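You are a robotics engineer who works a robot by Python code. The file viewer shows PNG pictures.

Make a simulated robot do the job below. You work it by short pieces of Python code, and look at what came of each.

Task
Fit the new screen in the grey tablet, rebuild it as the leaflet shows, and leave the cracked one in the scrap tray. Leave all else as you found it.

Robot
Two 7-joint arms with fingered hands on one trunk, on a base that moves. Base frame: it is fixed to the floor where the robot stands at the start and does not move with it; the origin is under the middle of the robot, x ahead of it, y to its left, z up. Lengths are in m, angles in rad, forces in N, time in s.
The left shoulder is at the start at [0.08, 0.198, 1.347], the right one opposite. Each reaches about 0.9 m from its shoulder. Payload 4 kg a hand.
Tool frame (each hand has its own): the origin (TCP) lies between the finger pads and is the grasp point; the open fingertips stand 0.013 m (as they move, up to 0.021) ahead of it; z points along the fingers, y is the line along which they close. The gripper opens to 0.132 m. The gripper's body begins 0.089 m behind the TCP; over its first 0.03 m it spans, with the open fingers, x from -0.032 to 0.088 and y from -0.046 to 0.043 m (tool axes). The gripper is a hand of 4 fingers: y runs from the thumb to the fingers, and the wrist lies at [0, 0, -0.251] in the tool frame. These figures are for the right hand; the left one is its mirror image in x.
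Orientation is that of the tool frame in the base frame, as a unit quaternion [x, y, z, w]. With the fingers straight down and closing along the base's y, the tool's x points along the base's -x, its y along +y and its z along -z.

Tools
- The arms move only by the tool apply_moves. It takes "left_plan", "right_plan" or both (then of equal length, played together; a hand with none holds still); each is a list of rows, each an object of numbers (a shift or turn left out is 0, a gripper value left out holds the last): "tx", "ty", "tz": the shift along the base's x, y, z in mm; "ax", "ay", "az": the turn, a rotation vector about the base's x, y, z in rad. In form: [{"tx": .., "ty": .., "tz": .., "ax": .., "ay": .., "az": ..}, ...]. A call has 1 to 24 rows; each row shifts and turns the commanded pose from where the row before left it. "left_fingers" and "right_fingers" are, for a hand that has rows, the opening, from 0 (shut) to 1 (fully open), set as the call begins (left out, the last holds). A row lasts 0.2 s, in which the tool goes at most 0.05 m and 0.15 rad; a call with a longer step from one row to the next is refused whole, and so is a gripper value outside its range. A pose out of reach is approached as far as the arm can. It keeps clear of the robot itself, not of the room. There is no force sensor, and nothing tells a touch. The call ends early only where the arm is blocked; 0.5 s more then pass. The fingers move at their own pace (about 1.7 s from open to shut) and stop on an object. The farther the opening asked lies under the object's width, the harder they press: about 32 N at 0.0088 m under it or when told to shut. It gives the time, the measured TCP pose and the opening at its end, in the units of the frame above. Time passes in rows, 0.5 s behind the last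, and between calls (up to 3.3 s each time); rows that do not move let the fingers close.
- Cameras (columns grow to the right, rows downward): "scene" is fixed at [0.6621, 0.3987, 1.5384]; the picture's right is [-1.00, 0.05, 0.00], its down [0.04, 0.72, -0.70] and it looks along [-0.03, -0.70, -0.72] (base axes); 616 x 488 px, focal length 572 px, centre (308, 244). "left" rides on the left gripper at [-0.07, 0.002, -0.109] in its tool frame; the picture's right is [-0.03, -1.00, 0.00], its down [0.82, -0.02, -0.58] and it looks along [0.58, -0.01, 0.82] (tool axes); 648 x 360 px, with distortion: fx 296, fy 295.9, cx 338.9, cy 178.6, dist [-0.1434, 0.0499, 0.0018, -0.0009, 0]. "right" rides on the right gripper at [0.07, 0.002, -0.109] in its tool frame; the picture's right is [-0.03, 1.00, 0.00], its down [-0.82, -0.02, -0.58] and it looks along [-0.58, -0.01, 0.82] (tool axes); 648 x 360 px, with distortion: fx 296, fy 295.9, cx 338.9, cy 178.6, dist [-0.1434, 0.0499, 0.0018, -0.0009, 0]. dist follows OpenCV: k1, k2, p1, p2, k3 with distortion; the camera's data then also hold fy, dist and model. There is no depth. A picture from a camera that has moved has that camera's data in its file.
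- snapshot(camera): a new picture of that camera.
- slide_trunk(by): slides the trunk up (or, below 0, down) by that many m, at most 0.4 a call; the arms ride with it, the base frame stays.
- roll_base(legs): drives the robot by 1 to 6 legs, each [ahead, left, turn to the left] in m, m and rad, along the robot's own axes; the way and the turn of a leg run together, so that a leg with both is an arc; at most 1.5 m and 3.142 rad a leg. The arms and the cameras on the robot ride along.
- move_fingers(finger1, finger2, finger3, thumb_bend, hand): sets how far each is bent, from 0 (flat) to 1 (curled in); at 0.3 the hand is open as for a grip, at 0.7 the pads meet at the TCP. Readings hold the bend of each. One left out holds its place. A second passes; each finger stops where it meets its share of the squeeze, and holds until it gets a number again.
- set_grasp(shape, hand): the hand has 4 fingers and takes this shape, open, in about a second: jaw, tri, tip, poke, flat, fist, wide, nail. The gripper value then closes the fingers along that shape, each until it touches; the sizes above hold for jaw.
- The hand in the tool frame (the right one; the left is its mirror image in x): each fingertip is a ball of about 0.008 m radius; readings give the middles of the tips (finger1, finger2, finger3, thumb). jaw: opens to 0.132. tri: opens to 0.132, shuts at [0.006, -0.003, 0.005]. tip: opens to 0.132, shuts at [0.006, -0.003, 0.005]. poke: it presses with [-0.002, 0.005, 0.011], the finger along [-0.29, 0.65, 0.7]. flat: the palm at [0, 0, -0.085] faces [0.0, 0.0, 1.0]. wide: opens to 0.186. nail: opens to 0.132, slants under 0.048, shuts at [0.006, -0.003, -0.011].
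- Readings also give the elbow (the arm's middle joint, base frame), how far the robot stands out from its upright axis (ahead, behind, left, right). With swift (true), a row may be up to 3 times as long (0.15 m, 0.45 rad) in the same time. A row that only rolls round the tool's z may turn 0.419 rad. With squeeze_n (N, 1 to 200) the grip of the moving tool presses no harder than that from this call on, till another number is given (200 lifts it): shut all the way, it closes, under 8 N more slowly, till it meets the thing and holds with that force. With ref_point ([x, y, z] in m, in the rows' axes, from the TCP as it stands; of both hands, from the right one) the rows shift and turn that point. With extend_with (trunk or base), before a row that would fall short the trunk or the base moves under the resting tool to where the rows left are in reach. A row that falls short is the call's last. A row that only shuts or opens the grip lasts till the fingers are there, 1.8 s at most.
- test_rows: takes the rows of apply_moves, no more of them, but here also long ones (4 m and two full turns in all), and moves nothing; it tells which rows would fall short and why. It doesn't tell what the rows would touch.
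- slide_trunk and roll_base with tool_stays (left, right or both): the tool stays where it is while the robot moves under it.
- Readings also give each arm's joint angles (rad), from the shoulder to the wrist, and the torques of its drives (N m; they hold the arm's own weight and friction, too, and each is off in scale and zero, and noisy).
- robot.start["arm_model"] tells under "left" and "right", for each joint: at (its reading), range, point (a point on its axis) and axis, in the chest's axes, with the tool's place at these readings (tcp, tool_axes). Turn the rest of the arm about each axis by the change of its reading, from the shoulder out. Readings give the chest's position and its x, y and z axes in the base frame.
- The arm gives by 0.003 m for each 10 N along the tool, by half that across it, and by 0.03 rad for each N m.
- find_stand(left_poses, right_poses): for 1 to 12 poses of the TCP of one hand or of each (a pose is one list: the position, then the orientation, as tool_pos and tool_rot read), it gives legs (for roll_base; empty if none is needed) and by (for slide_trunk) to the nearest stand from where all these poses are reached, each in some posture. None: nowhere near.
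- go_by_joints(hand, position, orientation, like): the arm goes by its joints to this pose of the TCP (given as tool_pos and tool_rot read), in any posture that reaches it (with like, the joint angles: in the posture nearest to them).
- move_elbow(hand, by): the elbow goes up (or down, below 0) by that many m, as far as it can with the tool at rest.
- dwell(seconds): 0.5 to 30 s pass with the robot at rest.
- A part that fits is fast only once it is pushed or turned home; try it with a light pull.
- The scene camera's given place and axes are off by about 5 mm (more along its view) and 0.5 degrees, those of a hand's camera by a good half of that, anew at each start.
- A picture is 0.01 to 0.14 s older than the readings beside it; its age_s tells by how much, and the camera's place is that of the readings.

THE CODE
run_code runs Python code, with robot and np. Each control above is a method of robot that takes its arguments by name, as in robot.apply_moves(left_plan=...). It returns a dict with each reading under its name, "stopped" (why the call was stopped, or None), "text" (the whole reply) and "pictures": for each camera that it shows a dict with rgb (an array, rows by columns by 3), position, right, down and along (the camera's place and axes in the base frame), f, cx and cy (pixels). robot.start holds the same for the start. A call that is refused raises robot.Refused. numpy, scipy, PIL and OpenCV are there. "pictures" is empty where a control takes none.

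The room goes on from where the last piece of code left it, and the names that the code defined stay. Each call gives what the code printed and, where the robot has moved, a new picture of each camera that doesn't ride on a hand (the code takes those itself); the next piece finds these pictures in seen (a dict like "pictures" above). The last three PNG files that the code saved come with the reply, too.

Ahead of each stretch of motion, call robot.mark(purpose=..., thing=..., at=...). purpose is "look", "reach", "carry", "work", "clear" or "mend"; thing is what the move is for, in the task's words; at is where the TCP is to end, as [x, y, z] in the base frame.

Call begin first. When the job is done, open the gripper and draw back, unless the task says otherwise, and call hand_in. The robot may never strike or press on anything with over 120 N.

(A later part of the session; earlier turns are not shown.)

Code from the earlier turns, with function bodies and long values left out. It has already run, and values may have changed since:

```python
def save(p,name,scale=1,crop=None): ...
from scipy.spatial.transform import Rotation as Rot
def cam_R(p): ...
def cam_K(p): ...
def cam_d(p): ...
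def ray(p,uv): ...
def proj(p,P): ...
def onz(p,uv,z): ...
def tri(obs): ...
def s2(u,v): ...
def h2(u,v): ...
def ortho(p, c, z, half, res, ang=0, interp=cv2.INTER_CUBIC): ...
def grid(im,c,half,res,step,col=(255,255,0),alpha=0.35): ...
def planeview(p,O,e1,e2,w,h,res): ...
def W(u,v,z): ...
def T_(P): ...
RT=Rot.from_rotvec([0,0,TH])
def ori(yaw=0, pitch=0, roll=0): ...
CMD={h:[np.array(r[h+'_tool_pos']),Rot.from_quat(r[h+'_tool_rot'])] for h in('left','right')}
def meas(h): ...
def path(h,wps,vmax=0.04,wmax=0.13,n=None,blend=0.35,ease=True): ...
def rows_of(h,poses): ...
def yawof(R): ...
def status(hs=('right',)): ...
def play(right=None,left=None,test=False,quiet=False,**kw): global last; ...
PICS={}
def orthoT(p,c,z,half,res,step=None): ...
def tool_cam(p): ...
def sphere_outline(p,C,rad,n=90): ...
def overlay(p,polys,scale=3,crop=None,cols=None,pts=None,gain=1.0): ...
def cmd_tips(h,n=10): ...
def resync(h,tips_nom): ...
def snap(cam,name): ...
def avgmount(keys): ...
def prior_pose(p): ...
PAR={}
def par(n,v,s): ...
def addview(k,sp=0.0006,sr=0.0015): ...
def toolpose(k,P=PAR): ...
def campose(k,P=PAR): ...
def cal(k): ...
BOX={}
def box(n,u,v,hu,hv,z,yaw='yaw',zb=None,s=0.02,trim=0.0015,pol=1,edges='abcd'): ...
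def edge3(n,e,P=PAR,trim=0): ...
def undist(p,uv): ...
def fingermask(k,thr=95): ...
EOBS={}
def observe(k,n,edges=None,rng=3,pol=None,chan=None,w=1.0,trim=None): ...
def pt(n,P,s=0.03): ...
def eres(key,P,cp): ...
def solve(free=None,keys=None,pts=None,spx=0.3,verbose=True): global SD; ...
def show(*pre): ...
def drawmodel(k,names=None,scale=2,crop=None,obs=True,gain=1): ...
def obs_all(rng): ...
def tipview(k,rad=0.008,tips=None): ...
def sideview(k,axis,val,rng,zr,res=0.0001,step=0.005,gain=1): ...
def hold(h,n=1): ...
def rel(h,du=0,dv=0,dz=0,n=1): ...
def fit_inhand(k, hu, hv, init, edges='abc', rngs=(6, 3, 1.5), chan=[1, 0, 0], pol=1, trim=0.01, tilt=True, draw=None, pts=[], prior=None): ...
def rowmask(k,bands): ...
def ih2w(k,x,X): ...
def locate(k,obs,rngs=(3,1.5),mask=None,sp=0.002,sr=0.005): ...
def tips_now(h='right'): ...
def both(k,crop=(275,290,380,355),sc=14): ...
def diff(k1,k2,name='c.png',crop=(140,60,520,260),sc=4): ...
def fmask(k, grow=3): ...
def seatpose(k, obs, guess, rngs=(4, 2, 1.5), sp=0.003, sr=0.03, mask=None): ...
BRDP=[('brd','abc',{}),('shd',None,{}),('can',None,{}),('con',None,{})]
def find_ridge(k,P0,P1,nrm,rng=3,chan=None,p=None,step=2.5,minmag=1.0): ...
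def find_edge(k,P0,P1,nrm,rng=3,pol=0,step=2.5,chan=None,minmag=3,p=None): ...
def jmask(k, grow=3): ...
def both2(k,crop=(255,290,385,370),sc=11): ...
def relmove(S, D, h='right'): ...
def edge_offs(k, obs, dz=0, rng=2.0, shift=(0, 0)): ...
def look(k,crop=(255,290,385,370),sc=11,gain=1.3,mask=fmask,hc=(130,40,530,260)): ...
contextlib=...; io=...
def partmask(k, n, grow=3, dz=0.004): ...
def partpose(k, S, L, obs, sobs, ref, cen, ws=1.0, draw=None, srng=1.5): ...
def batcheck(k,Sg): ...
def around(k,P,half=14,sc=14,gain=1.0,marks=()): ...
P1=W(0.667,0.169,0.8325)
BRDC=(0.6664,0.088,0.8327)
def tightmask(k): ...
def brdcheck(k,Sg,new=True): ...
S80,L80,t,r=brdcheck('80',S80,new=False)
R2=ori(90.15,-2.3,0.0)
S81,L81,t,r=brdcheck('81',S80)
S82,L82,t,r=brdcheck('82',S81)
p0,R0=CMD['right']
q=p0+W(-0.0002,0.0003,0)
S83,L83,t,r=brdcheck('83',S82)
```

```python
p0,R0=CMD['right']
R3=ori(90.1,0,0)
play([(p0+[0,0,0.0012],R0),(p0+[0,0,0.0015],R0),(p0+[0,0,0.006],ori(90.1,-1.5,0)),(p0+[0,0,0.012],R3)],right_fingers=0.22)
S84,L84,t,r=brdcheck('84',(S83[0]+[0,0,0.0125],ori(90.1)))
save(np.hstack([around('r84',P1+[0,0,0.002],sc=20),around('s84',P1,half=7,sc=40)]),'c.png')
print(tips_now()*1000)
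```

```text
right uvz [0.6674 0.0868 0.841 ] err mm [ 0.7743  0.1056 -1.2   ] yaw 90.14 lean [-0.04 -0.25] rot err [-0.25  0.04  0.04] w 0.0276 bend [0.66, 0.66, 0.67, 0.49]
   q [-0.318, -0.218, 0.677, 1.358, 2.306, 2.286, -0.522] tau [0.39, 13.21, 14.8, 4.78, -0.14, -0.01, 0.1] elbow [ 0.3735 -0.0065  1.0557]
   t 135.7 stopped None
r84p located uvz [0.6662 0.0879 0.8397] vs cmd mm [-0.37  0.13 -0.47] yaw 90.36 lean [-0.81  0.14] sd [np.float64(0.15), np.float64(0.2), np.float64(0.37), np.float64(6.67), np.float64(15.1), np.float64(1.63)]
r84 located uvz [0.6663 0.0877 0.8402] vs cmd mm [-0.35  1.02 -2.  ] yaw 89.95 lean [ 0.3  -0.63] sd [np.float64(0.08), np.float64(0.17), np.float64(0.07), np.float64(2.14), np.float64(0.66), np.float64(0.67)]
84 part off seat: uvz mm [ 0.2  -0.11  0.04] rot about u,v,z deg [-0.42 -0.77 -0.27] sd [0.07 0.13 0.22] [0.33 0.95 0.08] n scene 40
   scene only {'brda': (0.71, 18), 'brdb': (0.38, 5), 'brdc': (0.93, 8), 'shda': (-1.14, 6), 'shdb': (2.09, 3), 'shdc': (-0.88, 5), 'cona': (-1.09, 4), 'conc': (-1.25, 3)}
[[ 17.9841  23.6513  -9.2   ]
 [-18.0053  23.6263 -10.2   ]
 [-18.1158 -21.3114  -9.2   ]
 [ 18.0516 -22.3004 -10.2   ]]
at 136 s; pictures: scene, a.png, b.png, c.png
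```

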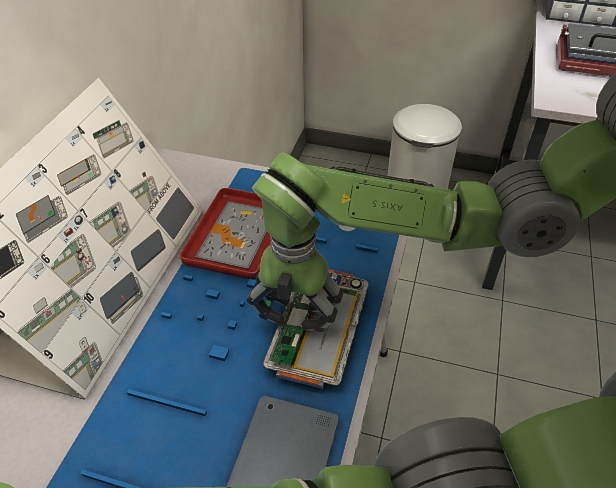

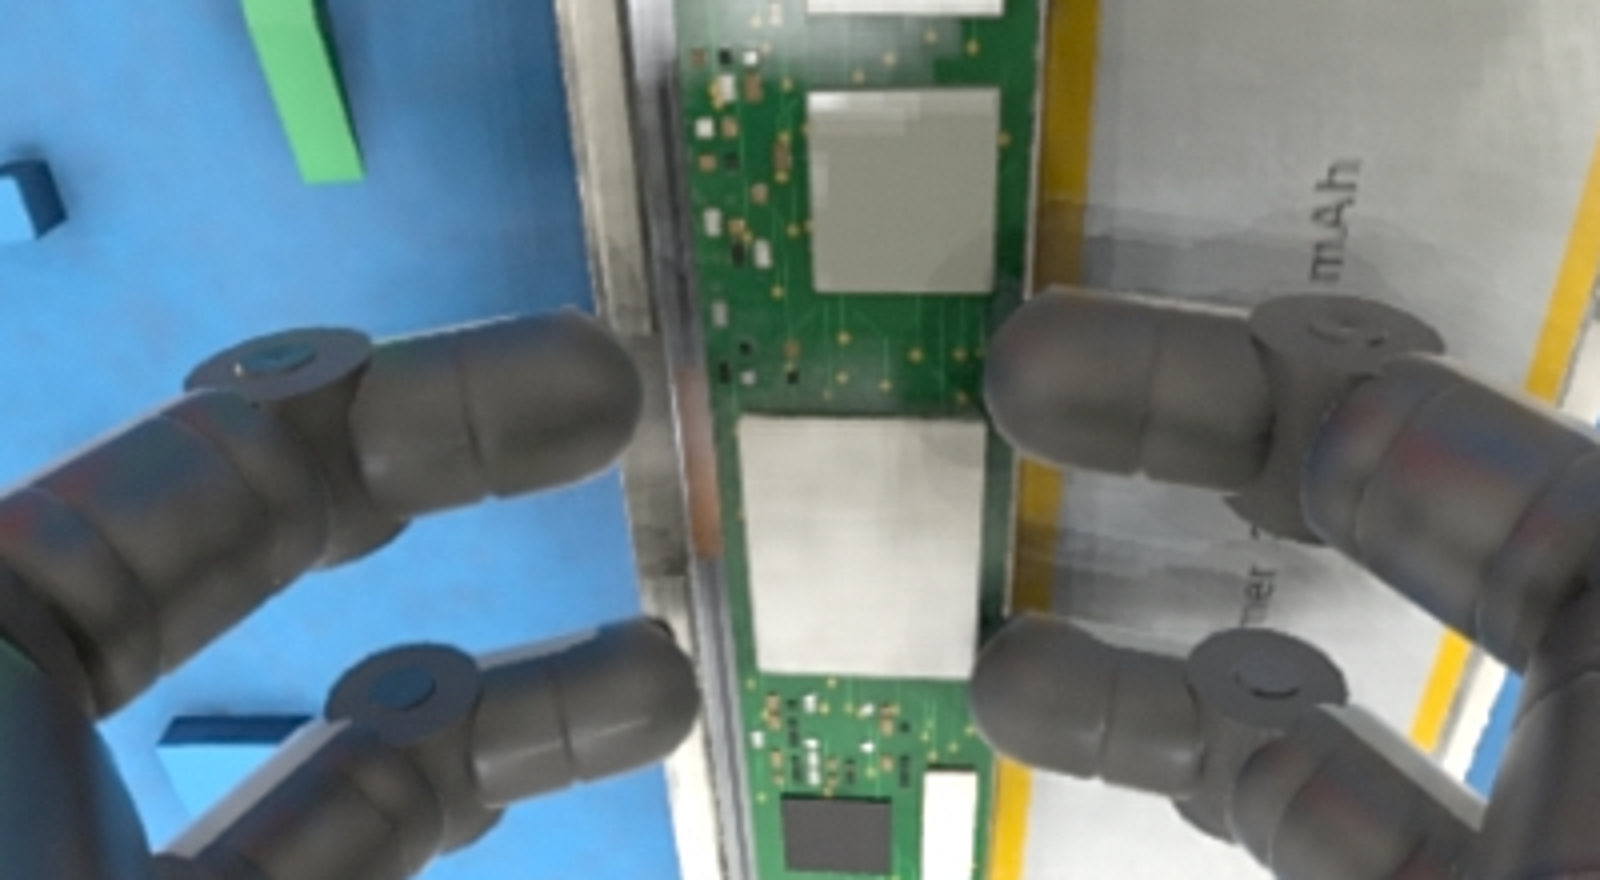

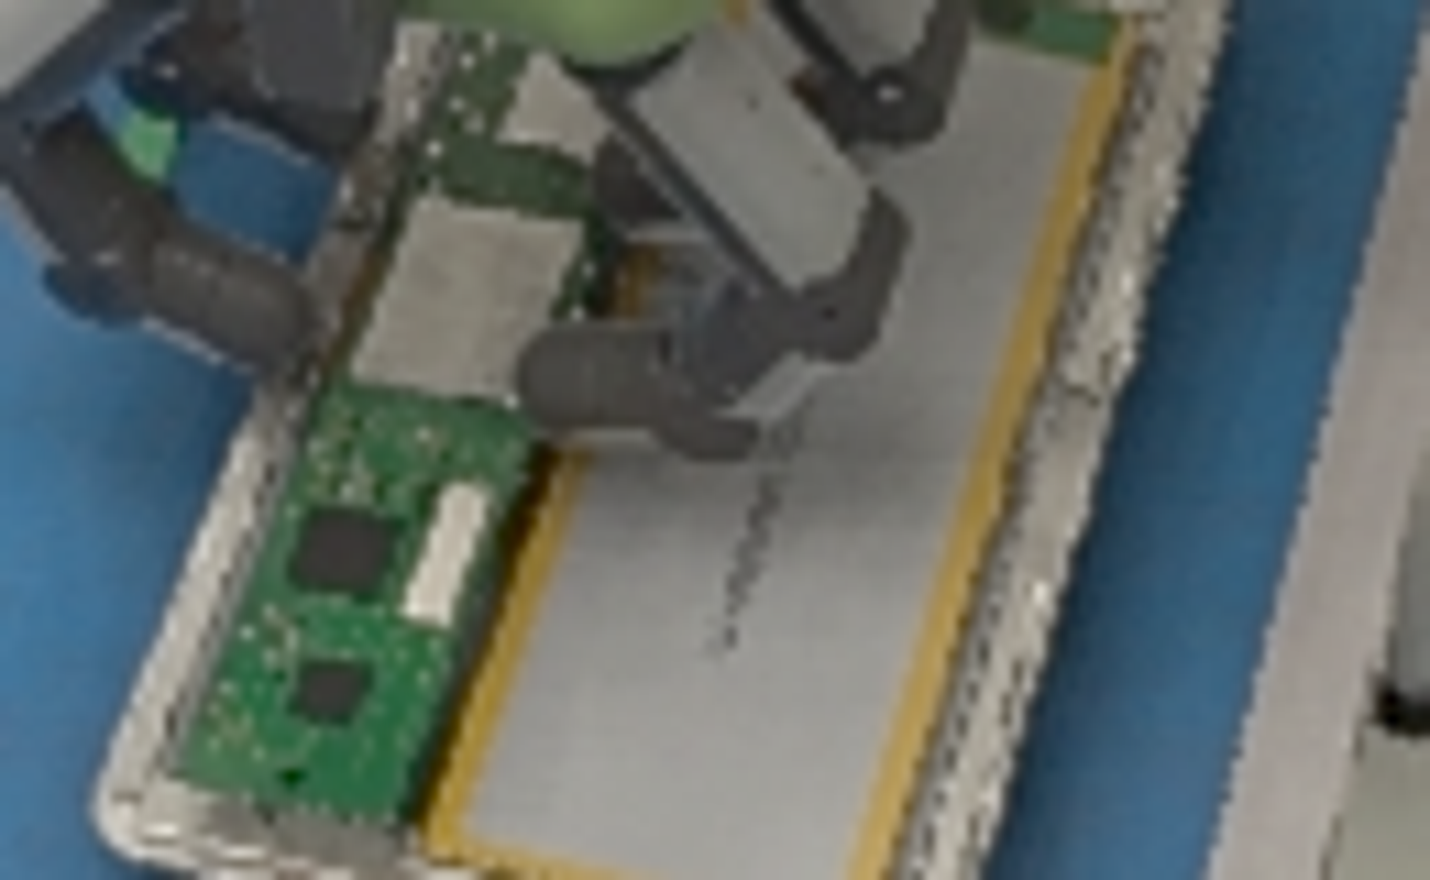

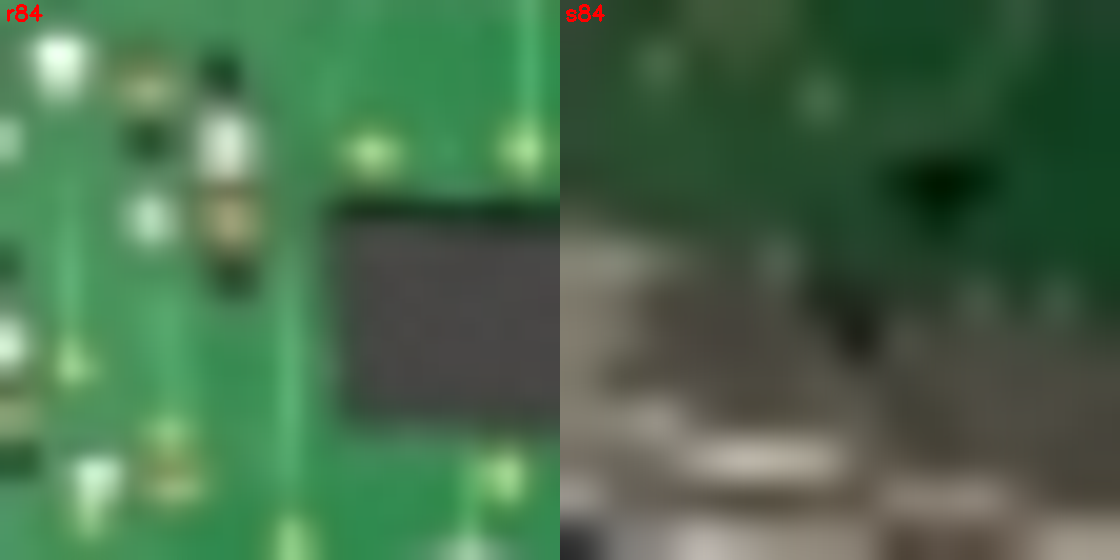

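```python
best=None
for dz in (0,0.001,0.002,0.004):
  for pit in (-4,0,4,8):
    with contextlib.redirect_stdout(io.StringIO()):
        for q in [q for q in EOBS if q[0]=='r84p']: EOBS.pop(q)
        tightmask('r84')
        S=seatpose('r84',BRDP[1:],(W(0.6666+0.0043,0.0878,0.8277+dz),ori(90.3,pit,0)),rngs=(5,3,1.5),sp=0.004,sr=0.1)
    n=sum(len(v[0]) for k,v in EOBS.items() if k[0]=='r84p')
    ln=np.degrees(RT.inv().apply(S[1].apply([0,0,1]))[:2])
    print(dz,pit,T_(S[0]),round(yawof(S[1]),2),ln.round(2),n)
    if best is None or n>best[0]: best=(n,S)
S84,L84,t,r=brdcheck('84',best[1],new=False)
save(drawmodel('r84p',['brd','shd','can','con'],scale=3,crop=(130,0,530,330)),'a.png')
save(overlay(PICS['s84'],[],16,(245,290,335,375),gain=1.7),'b.png')
save(overlay(PICS['s83'],[],16,(245,290,335,375),gain=1.7),'c.png')
```

```text
0 -4 [0.6712 0.0878 0.8295] 89.91 [ 5.67 -0.32] 138
0 0 [0.6712 0.0878 0.8295] 89.91 [ 5.76 -0.3 ] 138
0 4 [0.6712 0.0878 0.8295] 89.91 [ 5.85 -0.29] 138
0 8 [0.6712 0.0878 0.8295] 89.91 [ 5.93 -0.27] 138
0.001 -4 [0.6712 0.0878 0.8295] 89.91 [ 5.67 -0.32] 138
0.001 0 [0.6712 0.0878 0.8295] 89.91 [ 5.76 -0.31] 138
0.001 4 [0.6712 0.0878 0.8295] 89.91 [ 5.84 -0.29] 138
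0.001 8 [0.6712 0.0878 0.8295] 89.91 [ 5.93 -0.27] 138
0.002 -4 [0.6712 0.0878 0.8295] 89.91 [ 5.67 -0.32] 138
0.002 0 [0.6712 0.0878 0.8295] 89.91 [ 5.76 -0.31] 138
0.002 4 [0.6712 0.0878 0.8295] 89.91 [ 5.84 -0.29] 138
0.002 8 [0.6712 0.0878 0.8295] 89.91 [ 5.93 -0.28] 138
0.004 -4 [0.6712 0.0878 0.8295] 89.91 [ 5.67 -0.33] 138
0.004 0 [0.6712 0.0878 0.8295] 89.91 [ 5.75 -0.31] 138
0.004 4 [0.6712 0.0878 0.8295] 89.91 [ 5.84 -0.3 ] 138
0.004 8 [0.6712 0.0878 0.8295] 89.91 [ 5.93 -0.28] 138
r84p located uvz [0.6711 0.0876 0.8296] vs cmd mm [-0.09 -0.17  0.16] yaw 89.89 lean [ 4.96 -0.71] sd [np.float64(0.06), np.float64(0.08), np.float64(0.16), np.float64(2.94), np.float64(8.23), np.float64(0.77)]
r84 located uvz [0.6663 0.0876 0.8402] vs cmd mm [-0.34  0.93 -1.98] yaw 89.97 lean [ 0.29 -0.56] sd [np.float64(0.09), np.float64(0.17), np.float64(0.08), np.float64(2.14), np.float64(0.66), np.float64(0.67)]
84 part off seat: uvz mm [-4.62 -0.04 11.01] rot about u,v,z deg [0.07 4.66 0.05] sd [0.03 0.06 0.11] [0.14 0.38 0.03] n scene 36
   scene only {'brda': (-0.6, 20), 'brdb': (-0.82, 5), 'brdc': (-0.31, 11), 'shdb': (0.4, 5), 'shdd': (-0.09, 5), 'canb': (-0.16, 3)}
at 136 s; pictures: a.png, b.png, c.png
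```

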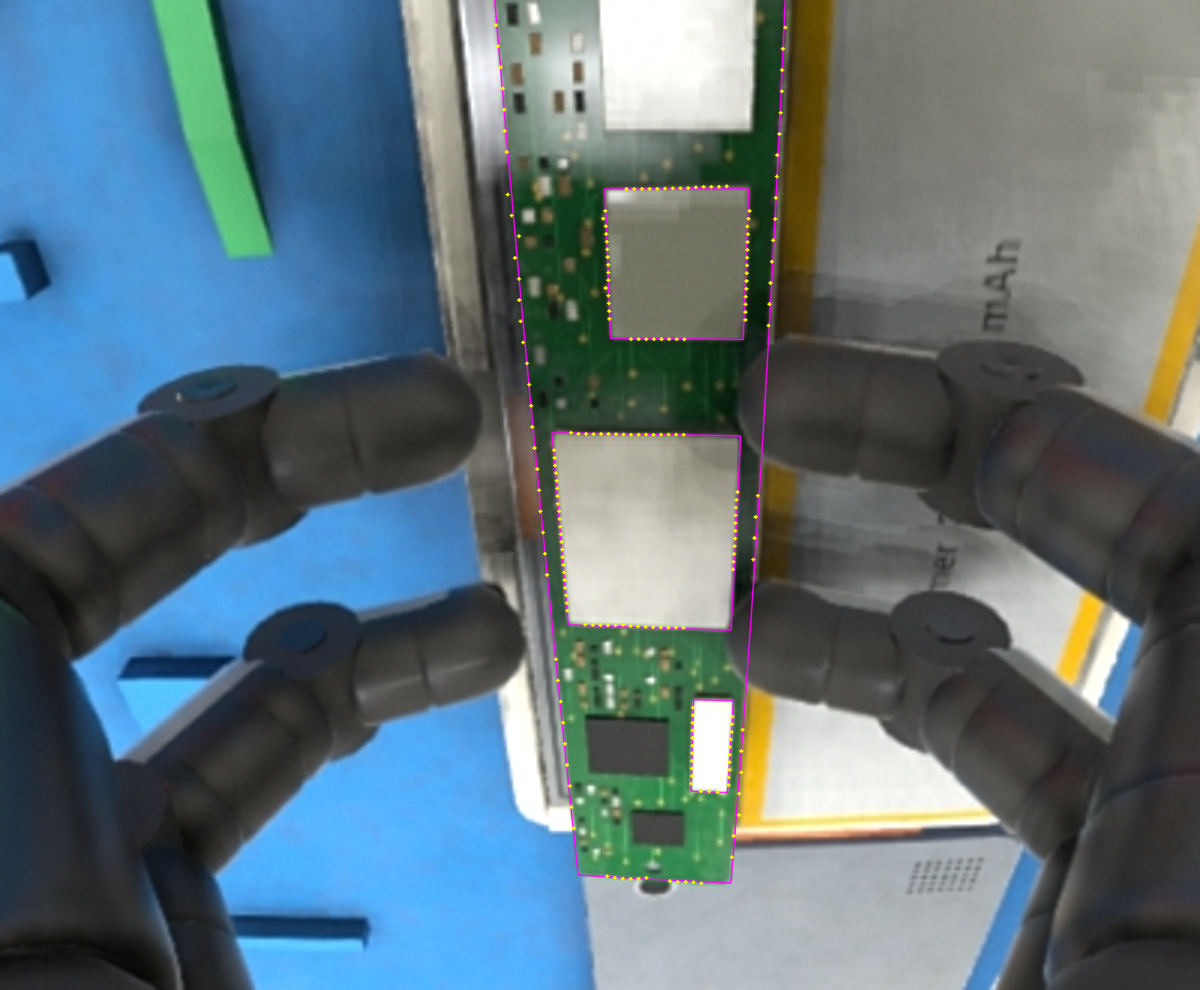

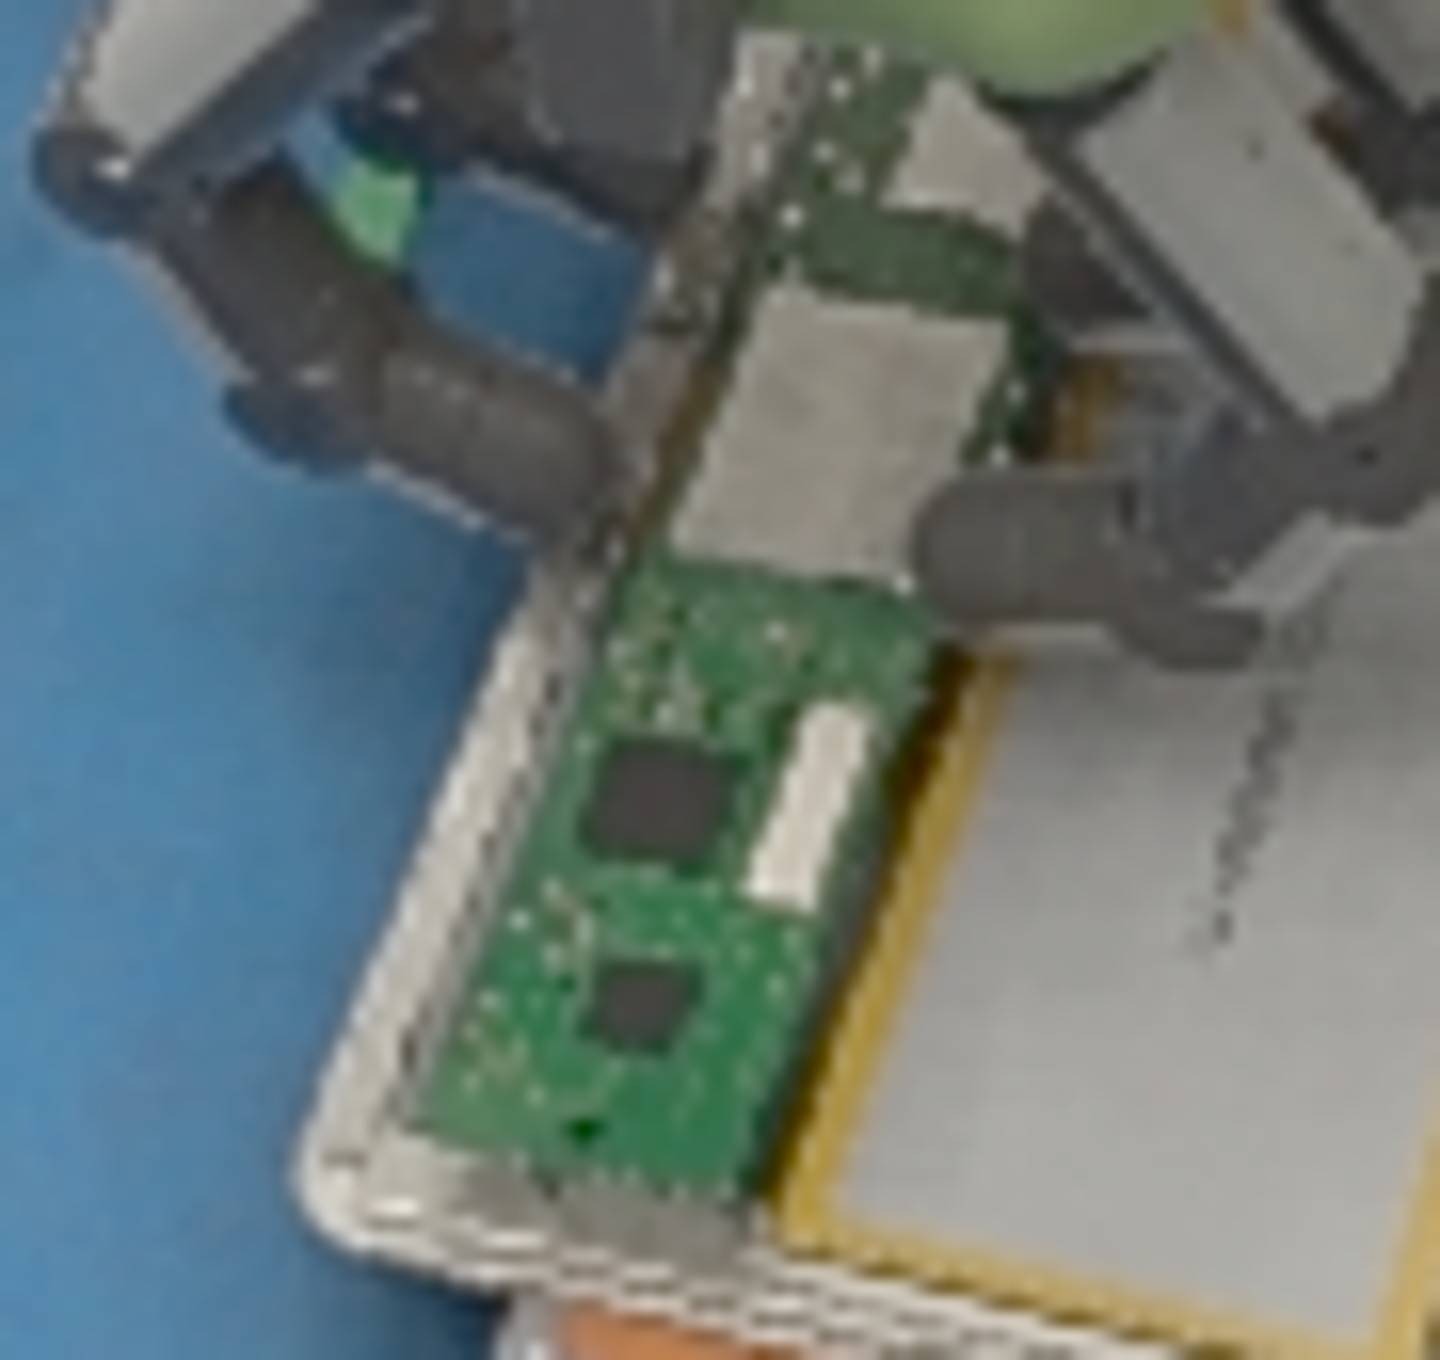

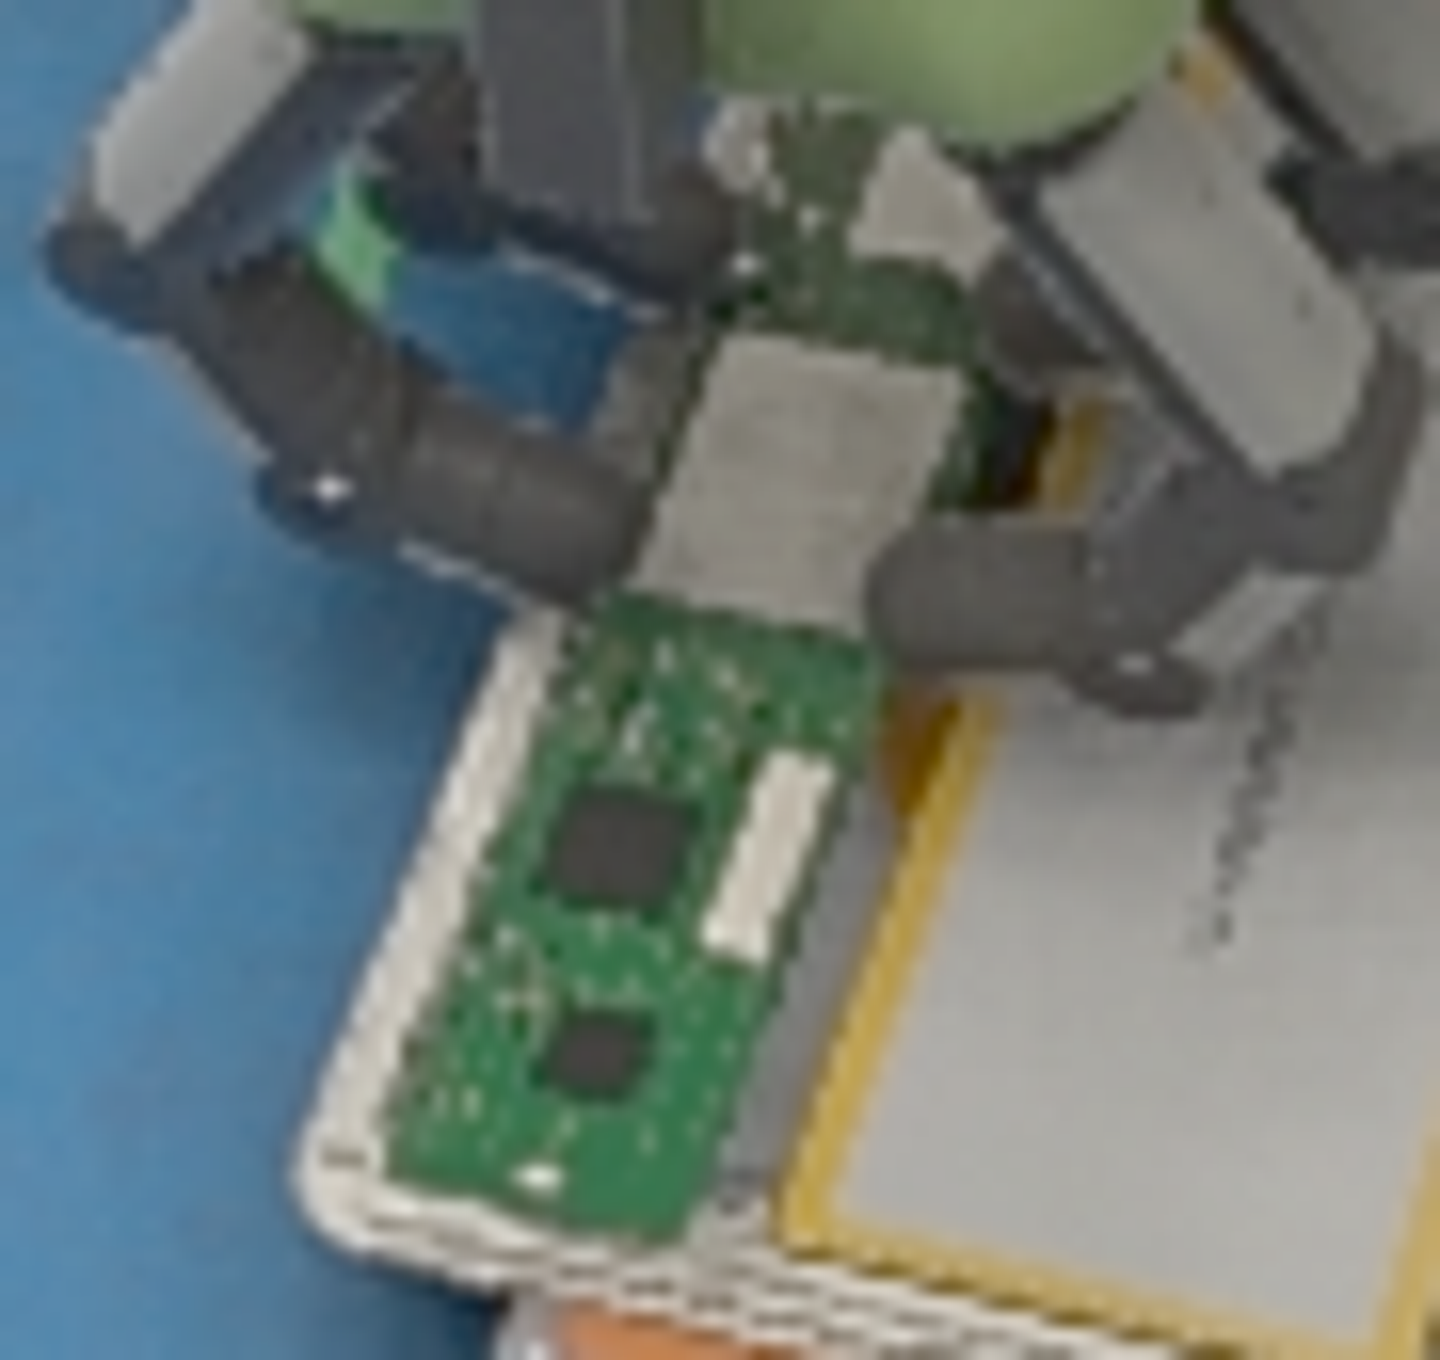

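```python
p0,R0=CMD['right']
R2=ori(90.1,-1.0,0)
q=p0+W(0.0044,0.0,0)
robot.mark(purpose='mend',thing='main board',at=list(q+[0,0,-0.0095]))
play([(p0+W(0.001,0,0),ori(90.1,-0.3,0)),(p0+W(0.003,0,-0.001),ori(90.1,-0.7,0)),(q+[0,0,-0.003],R2),(q+[0,0,-0.0048],R2),(q+[0,0,-0.0056],R2)])
S85,L85,t,r=brdcheck('85',S84)
save(np.hstack([around('r85',P1+[0,0,0.002],sc=20),around('s85',P1,half=7,sc=40)]),'c.png')
```

```text
right uvz [0.6712 0.0867 0.835 ] err mm [ 0.2345 -0.0326 -1.6   ] yaw 90.14 lean [-0.99 -0.  ] rot err [-0.   -0.01  0.04] w 0.0286 bend [0.66, 0.67, 0.67, 0.5]
   q [-0.309, -0.183, 0.656, 1.323, 2.323, 2.274, -0.518] tau [0.23, 12.53, 15.52, 5.7, 0.0, 0.08, -0.03] elbow [ 0.3819 -0.0067  1.0536]
   t 137.4 stopped None
r85p located uvz [0.6704 0.088  0.8297] vs cmd mm [-0.76  0.38  0.09] yaw 90.89 lean [5.52 0.58] sd [np.float64(0.07), np.float64(0.09), np.float64(0.17), np.float64(3.02), np.float64(8.96), np.float64(0.8)]
r85 located uvz [0.6711 0.0876 0.8361] vs cmd mm [ 0.06  0.88 -0.52] yaw 89.92 lean [-1.18 -0.08] sd [np.float64(0.08), np.float64(0.17), np.float64(0.17), np.float64(2.57), np.float64(1.24), np.float64(0.77)]
85 part off seat: uvz mm [ 1.04 -0.43  6.9 ] rot about u,v,z deg [-0.84  7.12 -0.98] sd [0.03 0.07 0.14] [0.13 0.37 0.03] n scene 47
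   scene only {'brda': (1.32, 23), 'brdc': (1.8, 13), 'shda': (1.26, 6), 'shdb': (1.96, 5), 'shdc': (1.94, 4), 'shdd': (1.19, 5)}
at 137 s; pictures: scene, a.png, b.png, c.png
```

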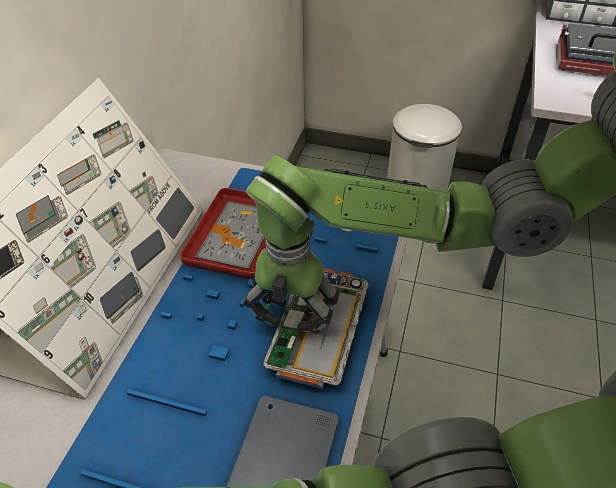

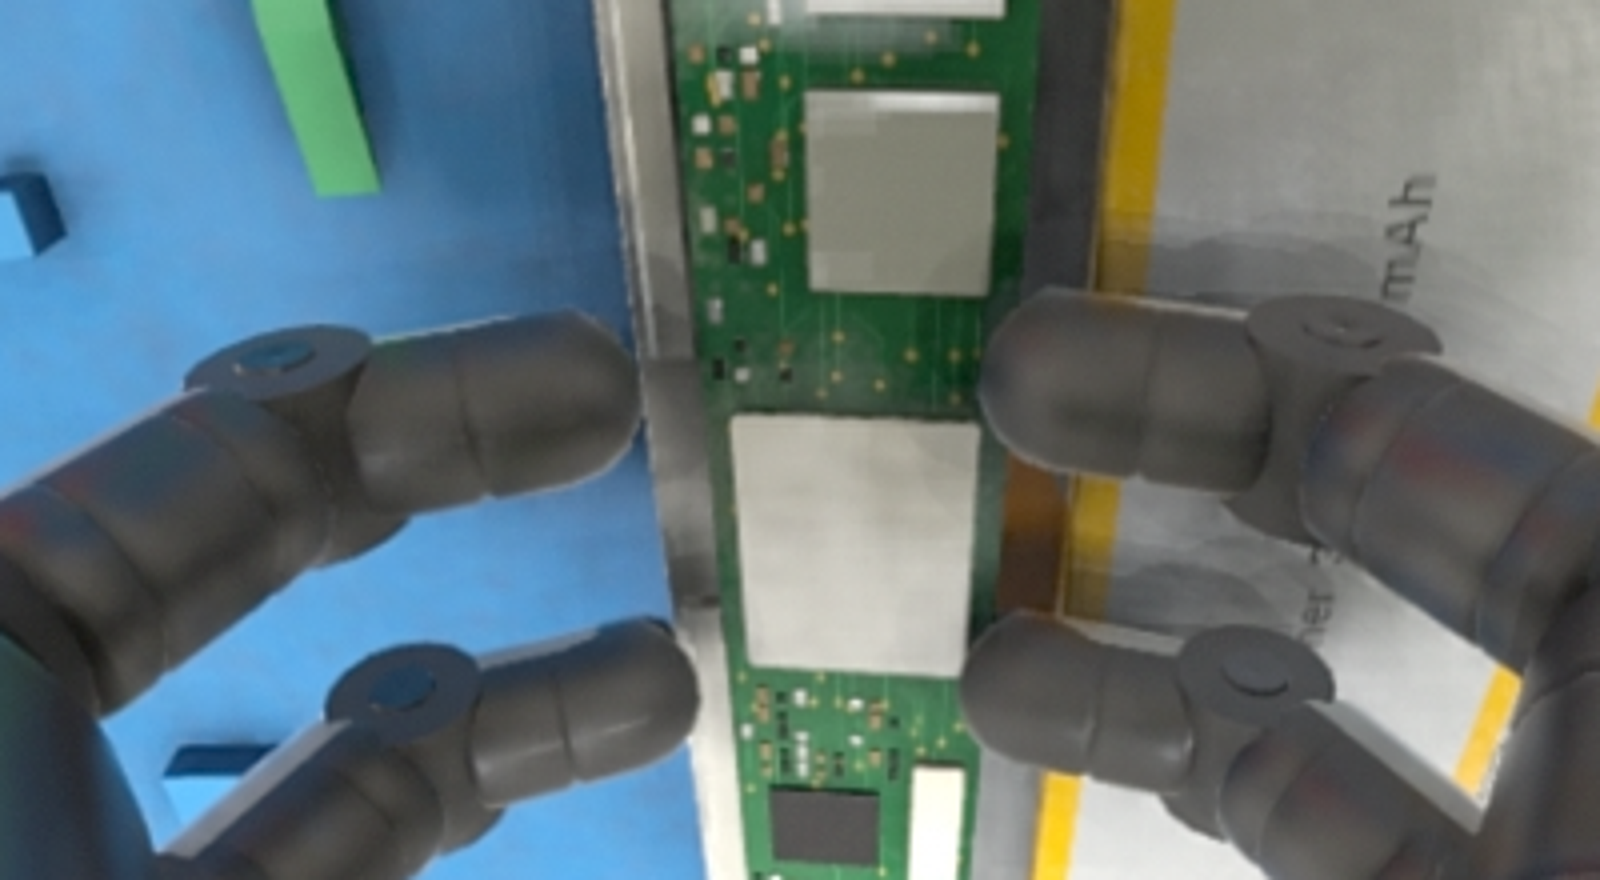

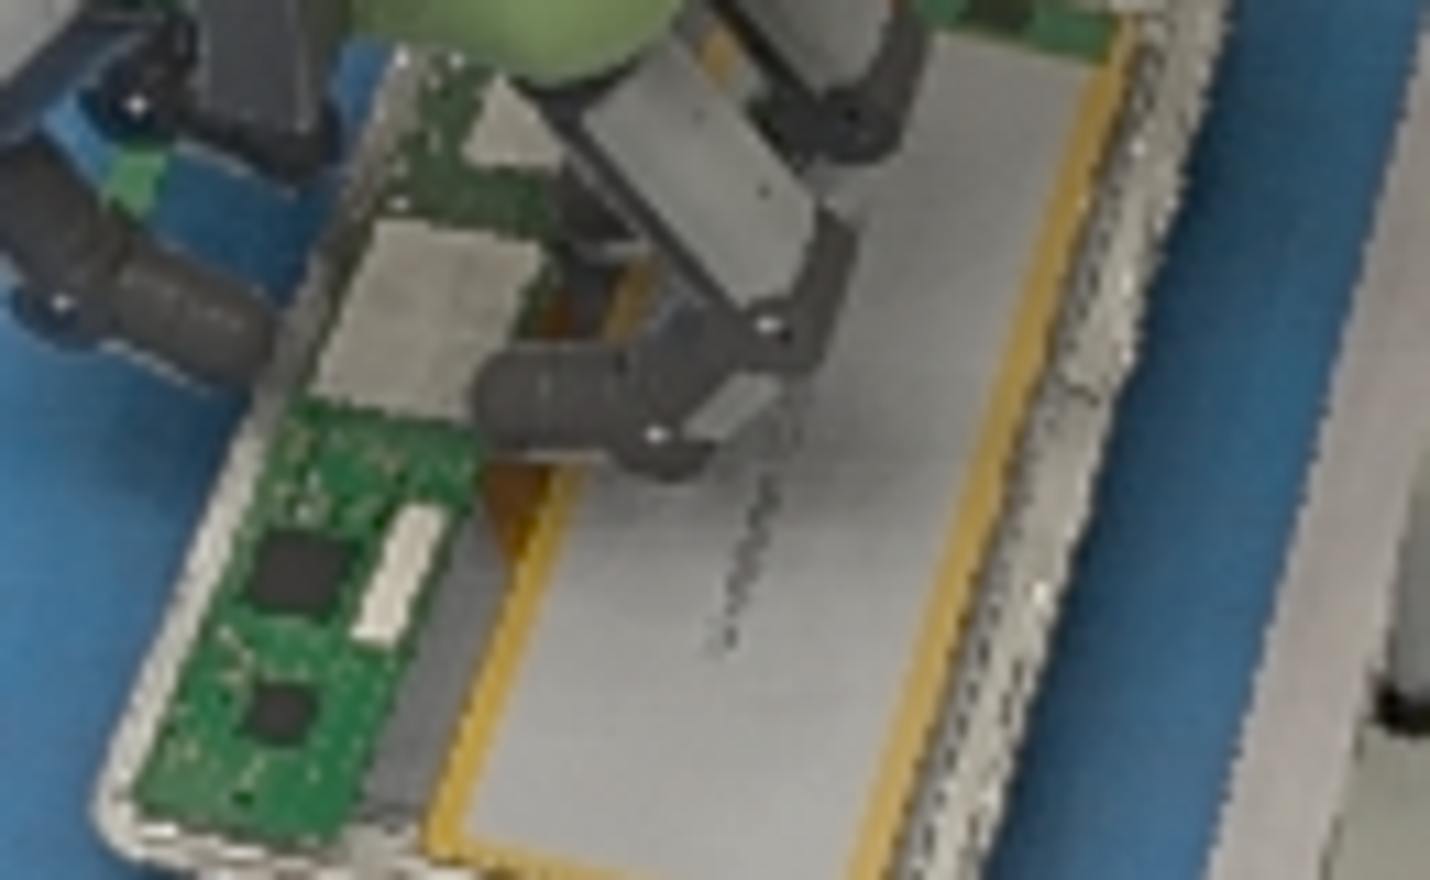

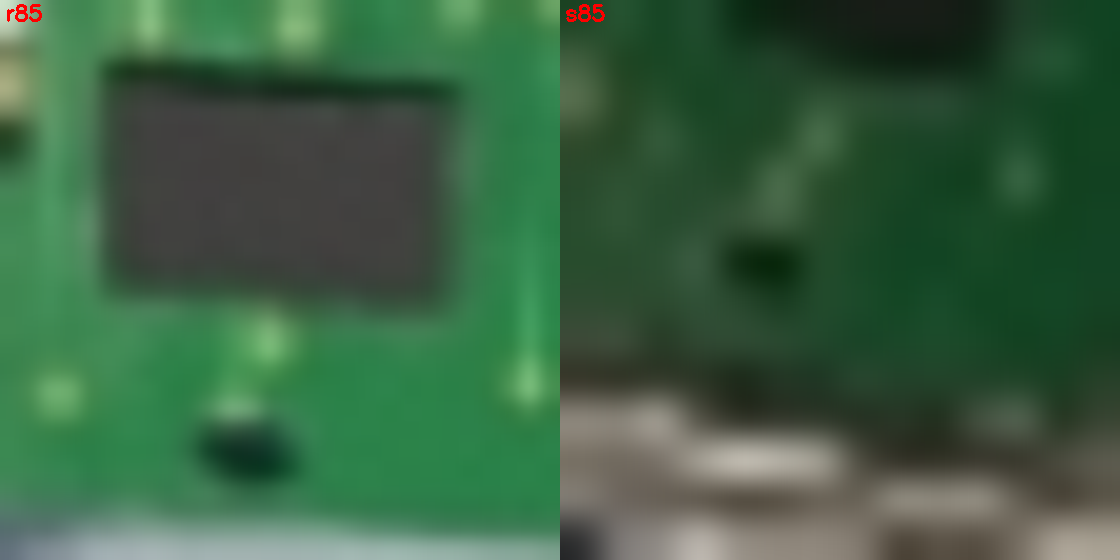

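```python
import copy
par('zb2',PAR['bat_z']-0.0006,0.001)
for a,b in (('bat','bt2'),('bai','bi2')):
    BOX[b]=dict(BOX[a]);BOX[b]['z']='zb2'
    for s,o in (('u',0.0002),('v',0.0002),('hu',0),('hv',0)): par(b+'_'+s,PAR[a+'_'+s]+o,0.001)
ST5=[('k4',None,{'w':0.6}),('k8',None,{'w':0.6}),('k5',None,{'w':0.6}),('mat','c',{}),('frm','ac',{}),('cvp','a',{}),('bi2','abc',{}),('bt2','c',{})]
def brdcheck(k,Sg,new=True):
    if new: look(k)
    tightmask('r'+k)
    S=seatpose('r'+k,BRDP,Sg,rngs=(4,2,1.5),sr=0.06);partmask('r'+k,'brd',dz=0.001,grow=2)
    for q in [q for q in EOBS if q[0]=='r'+k]: EOBS.pop(q)
    for i in range(6): PAR[f'v_r{k}_{i}']=0.0
    L=locate('r'+k,ST5,rngs=(5,3,1.5))
    t,r=partpose(k,S,L,BRDP,[('brd','bc',{})]+BRDP[1:],'s11',BRDC)
    Rr=Rot.from_rotvec(np.radians(r))
    for nm,P in (('+v hole',(0.667,0.169)),('-v hole',(0.675,0.006)),('-u edge',(0.6514,0.088)),('+u edge',(0.6814,0.088))):
        d=np.array([P[0]-BRDC[0],P[1]-BRDC[1],-0.0004])*1e3;print('   ',nm,(t+Rr.apply(d)-d).round(2),end='')
    print()
    return S,L,t,r
for k,S in (('80',S80),('83',S83),('84',S84)): brdcheck(k,S,new=False)
S85,L85,t,r=brdcheck('85',S85,new=False)
save(drawmodel('r85',['k4','k5','k8','mat','frm','cvp','bi2','bt2'],scale=2),'a.png')
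save(drawmodel('r85p',['brd','shd','can','con'],scale=3,crop=(130,0,530,330)),'b.png')
```

```text
r80p located uvz [0.6666 0.0877 0.8277] vs cmd mm [ 0.  0. -0.] yaw 90.21 lean [-1.02 -0.21] sd [np.float64(0.06), np.float64(0.09), np.float64(0.16), np.float64(3.17), np.float64(8.15), np.float64(0.82)]
r80 located uvz [0.6663 0.0883 0.8362] vs cmd mm [-0.35  0.38 -1.82] yaw 90.18 lean [-0.04 -0.3 ] sd [np.float64(0.08), np.float64(0.14), np.float64(0.07), np.float64(1.31), np.float64(0.7), np.float64(0.61)]
80 part off seat: uvz mm [-0.44  0.61  8.45] rot about u,v,z deg [-0.07 -1.21 -0.01] sd [0.03 0.06 0.11] [0.16 0.37 0.04] n scene 43
    +v hole [-0.41  0.61  8.37]    -v hole [-0.46  0.61  8.73]    -u edge [-0.43  0.62  8.14]    +u edge [-0.44  0.61  8.77]
r83p located uvz [0.6666 0.0878 0.8277] vs cmd mm [ 0.01  0.01 -0.02] yaw 90.02 lean [0.08 0.09] sd [np.float64(0.07), np.float64(0.09), np.float64(0.16), np.float64(3.14), np.float64(9.33), np.float64(0.77)]
r83 located uvz [0.667  0.0872 0.8296] vs cmd mm [ 0.38  0.53 -0.57] yaw 90.19 lean [-2.06 -0.07] sd [np.float64(0.07), np.float64(0.13), np.float64(0.06), np.float64(1.2), np.float64(0.75), np.float64(0.62)]
83 part off seat: uvz mm [ 0.55 -0.6   1.95] rot about u,v,z deg [-0.51  3.12  0.18] sd [0.03 0.06 0.11] [0.14 0.4  0.04] n scene 52
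    +v hole [ 0.25 -0.61  1.21]    -v hole [ 0.79 -0.58  2.2 ]    -u edge [ 0.55 -0.65  2.77]    +u edge [ 0.51 -0.56  1.13]
r84p located uvz [0.6711 0.0876 0.8296] vs cmd mm [-0.01 -0.    0.  ] yaw 89.90 lean [ 4.88 -0.71] sd [np.float64(0.06), np.float64(0.09), np.float64(0.16), np.float64(3.01), np.float64(8.49), np.float64(0.76)]
r84 located uvz [0.667 0.087 0.84 ] vs cmd mm [ 0.4   0.34 -2.18] yaw 90.23 lean [ 0.12 -0.25] sd [np.float64(0.08), np.float64(0.13), np.float64(0.07), np.float64(1.14), np.float64(0.73), np.float64(0.55)]
84 part off seat: uvz mm [-3.87 -0.61 10.71] rot about u,v,z deg [0.44 4.72 0.33] sd [0.03 0.06 0.11] [0.14 0.4  0.03] n scene 40
    +v hole [-4.34 -0.61 11.3 ]    -v hole [-3.49 -0.55  9.35]    -u edge [-3.85 -0.7  11.94]    +u edge [-3.95 -0.52  9.47]
r85p located uvz [0.6704 0.088  0.8297] vs cmd mm [ 0.01  0.02 -0.02] yaw 90.90 lean [5.63 0.61] sd [np.float64(0.07), np.float64(0.09), np.float64(0.17), np.float64(3.03), np.float64(9.3), np.float64(0.8)]
r85 located uvz [0.6721 0.0876 0.8336] vs cmd mm [ 1.1   0.88 -3.04] yaw 90.17 lean [-0.7  -0.07] sd [np.float64(0.07), np.float64(0.13), np.float64(0.06), np.float64(1.24), np.float64(0.67), np.float64(0.59)]
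85 part off seat: uvz mm [ 2.04 -0.44  4.34] rot about u,v,z deg [-0.82  6.53 -0.72] sd [0.03 0.06 0.11] [0.13 0.37 0.03] n scene 50
    +v hole [ 2.94 -0.46  3.05]    -v hole [ 0.98 -0.54  4.6 ]    -u edge [ 2.1  -0.24  6.05]    +u edge [ 1.9  -0.64  2.64]
at 137 s; pictures: a.png, b.png
```

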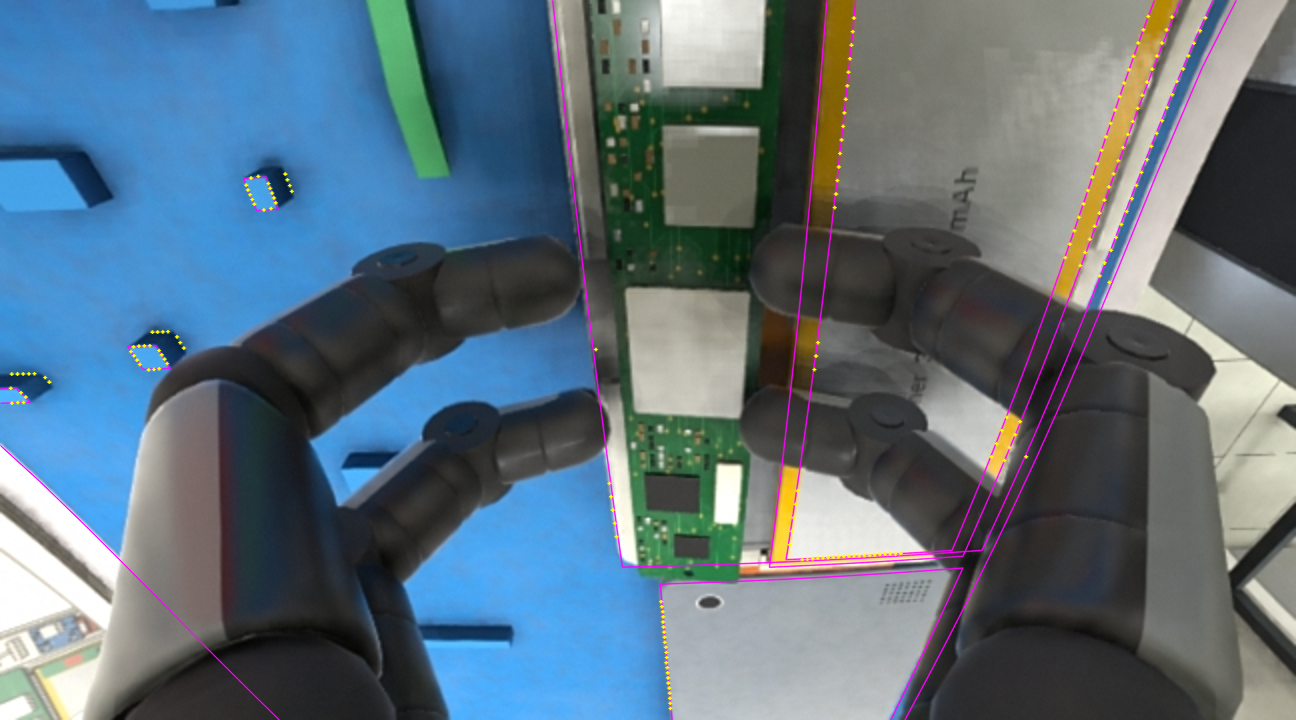

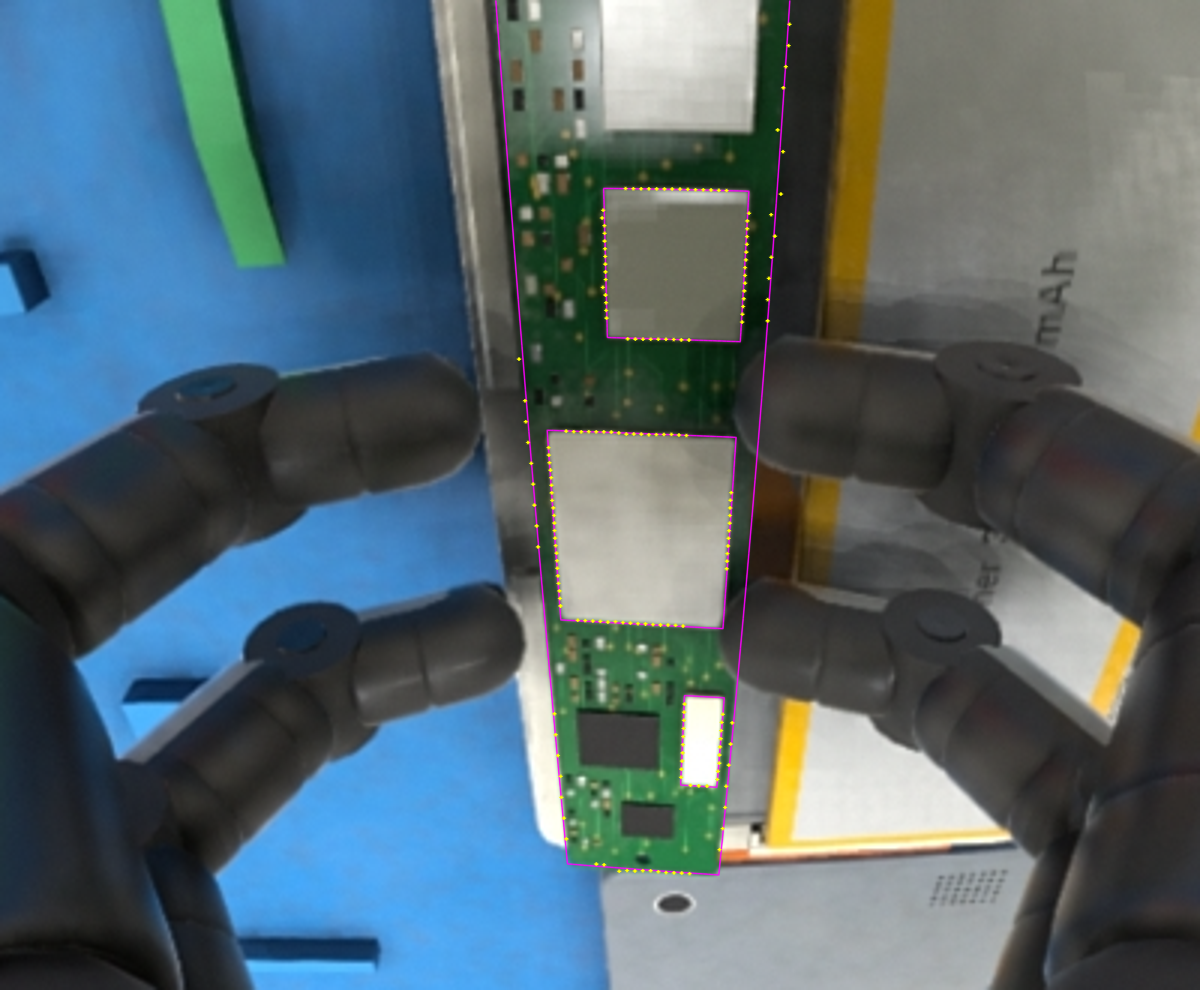

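```python
p0,R0=CMD['right']
R2=ori(90.85,-0.8,0.6)
q=p0+W(-0.0016,0.0005,0.0012)
play([(p0+W(-0.0003,0,0.0012),ori(90.3,-0.9,0.3)),(q,R2)])
S86,L86,t,r=brdcheck('86',S85)
save(np.hstack([around('r86',P1+[0,0,0.002],sc=20),around('s86',P1,half=7,sc=40)]),'c.png')
```

```text
right uvz [0.6686 0.0875 0.8363] err mm [-0.8022  0.3493 -1.5   ] yaw 90.56 lean [-0.98  0.41] rot err [-0.2   0.18 -0.3 ] w 0.0291 bend [0.67, 0.67, 0.66, 0.5]
   q [-0.307, -0.19, 0.661, 1.328, 2.325, 2.283, -0.532] tau [0.63, 13.16, 14.67, 4.87, 0.09, 0.04, -0.01] elbow [ 0.3833 -0.008   1.0546]
   t 138.3 stopped None
r86p located uvz [0.6687 0.0866 0.8341] vs cmd mm [-1.66 -1.46  4.43] yaw 88.72 lean [-6.93 -0.57] sd [np.float64(0.07), np.float64(0.27), np.float64(0.39), np.float64(8.31), np.float64(17.93), np.float64(0.91)]
r86 located uvz [0.6701 0.0887 0.8353] vs cmd mm [ 0.68  1.48 -2.54] yaw 90.69 lean [-0.89  0.43] sd [np.float64(0.07), np.float64(0.12), np.float64(0.06), np.float64(1.0), np.float64(0.7), np.float64(0.55)]
86 part off seat: uvz mm [1.56 0.86 2.33] rot about u,v,z deg [  0.53 -10.23   2.03] sd [0.03 0.09 0.13] [0.21 0.44 0.04] n scene 54
    +v hole [-1.31  0.83  2.93]    -v hole [4.45 1.22 3.37]    -u edge [ 1.87  0.35 -0.33]    +u edge [1.38 1.38 5.  ]
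at 138 s; pictures: scene, a.png, b.png, c.png
```

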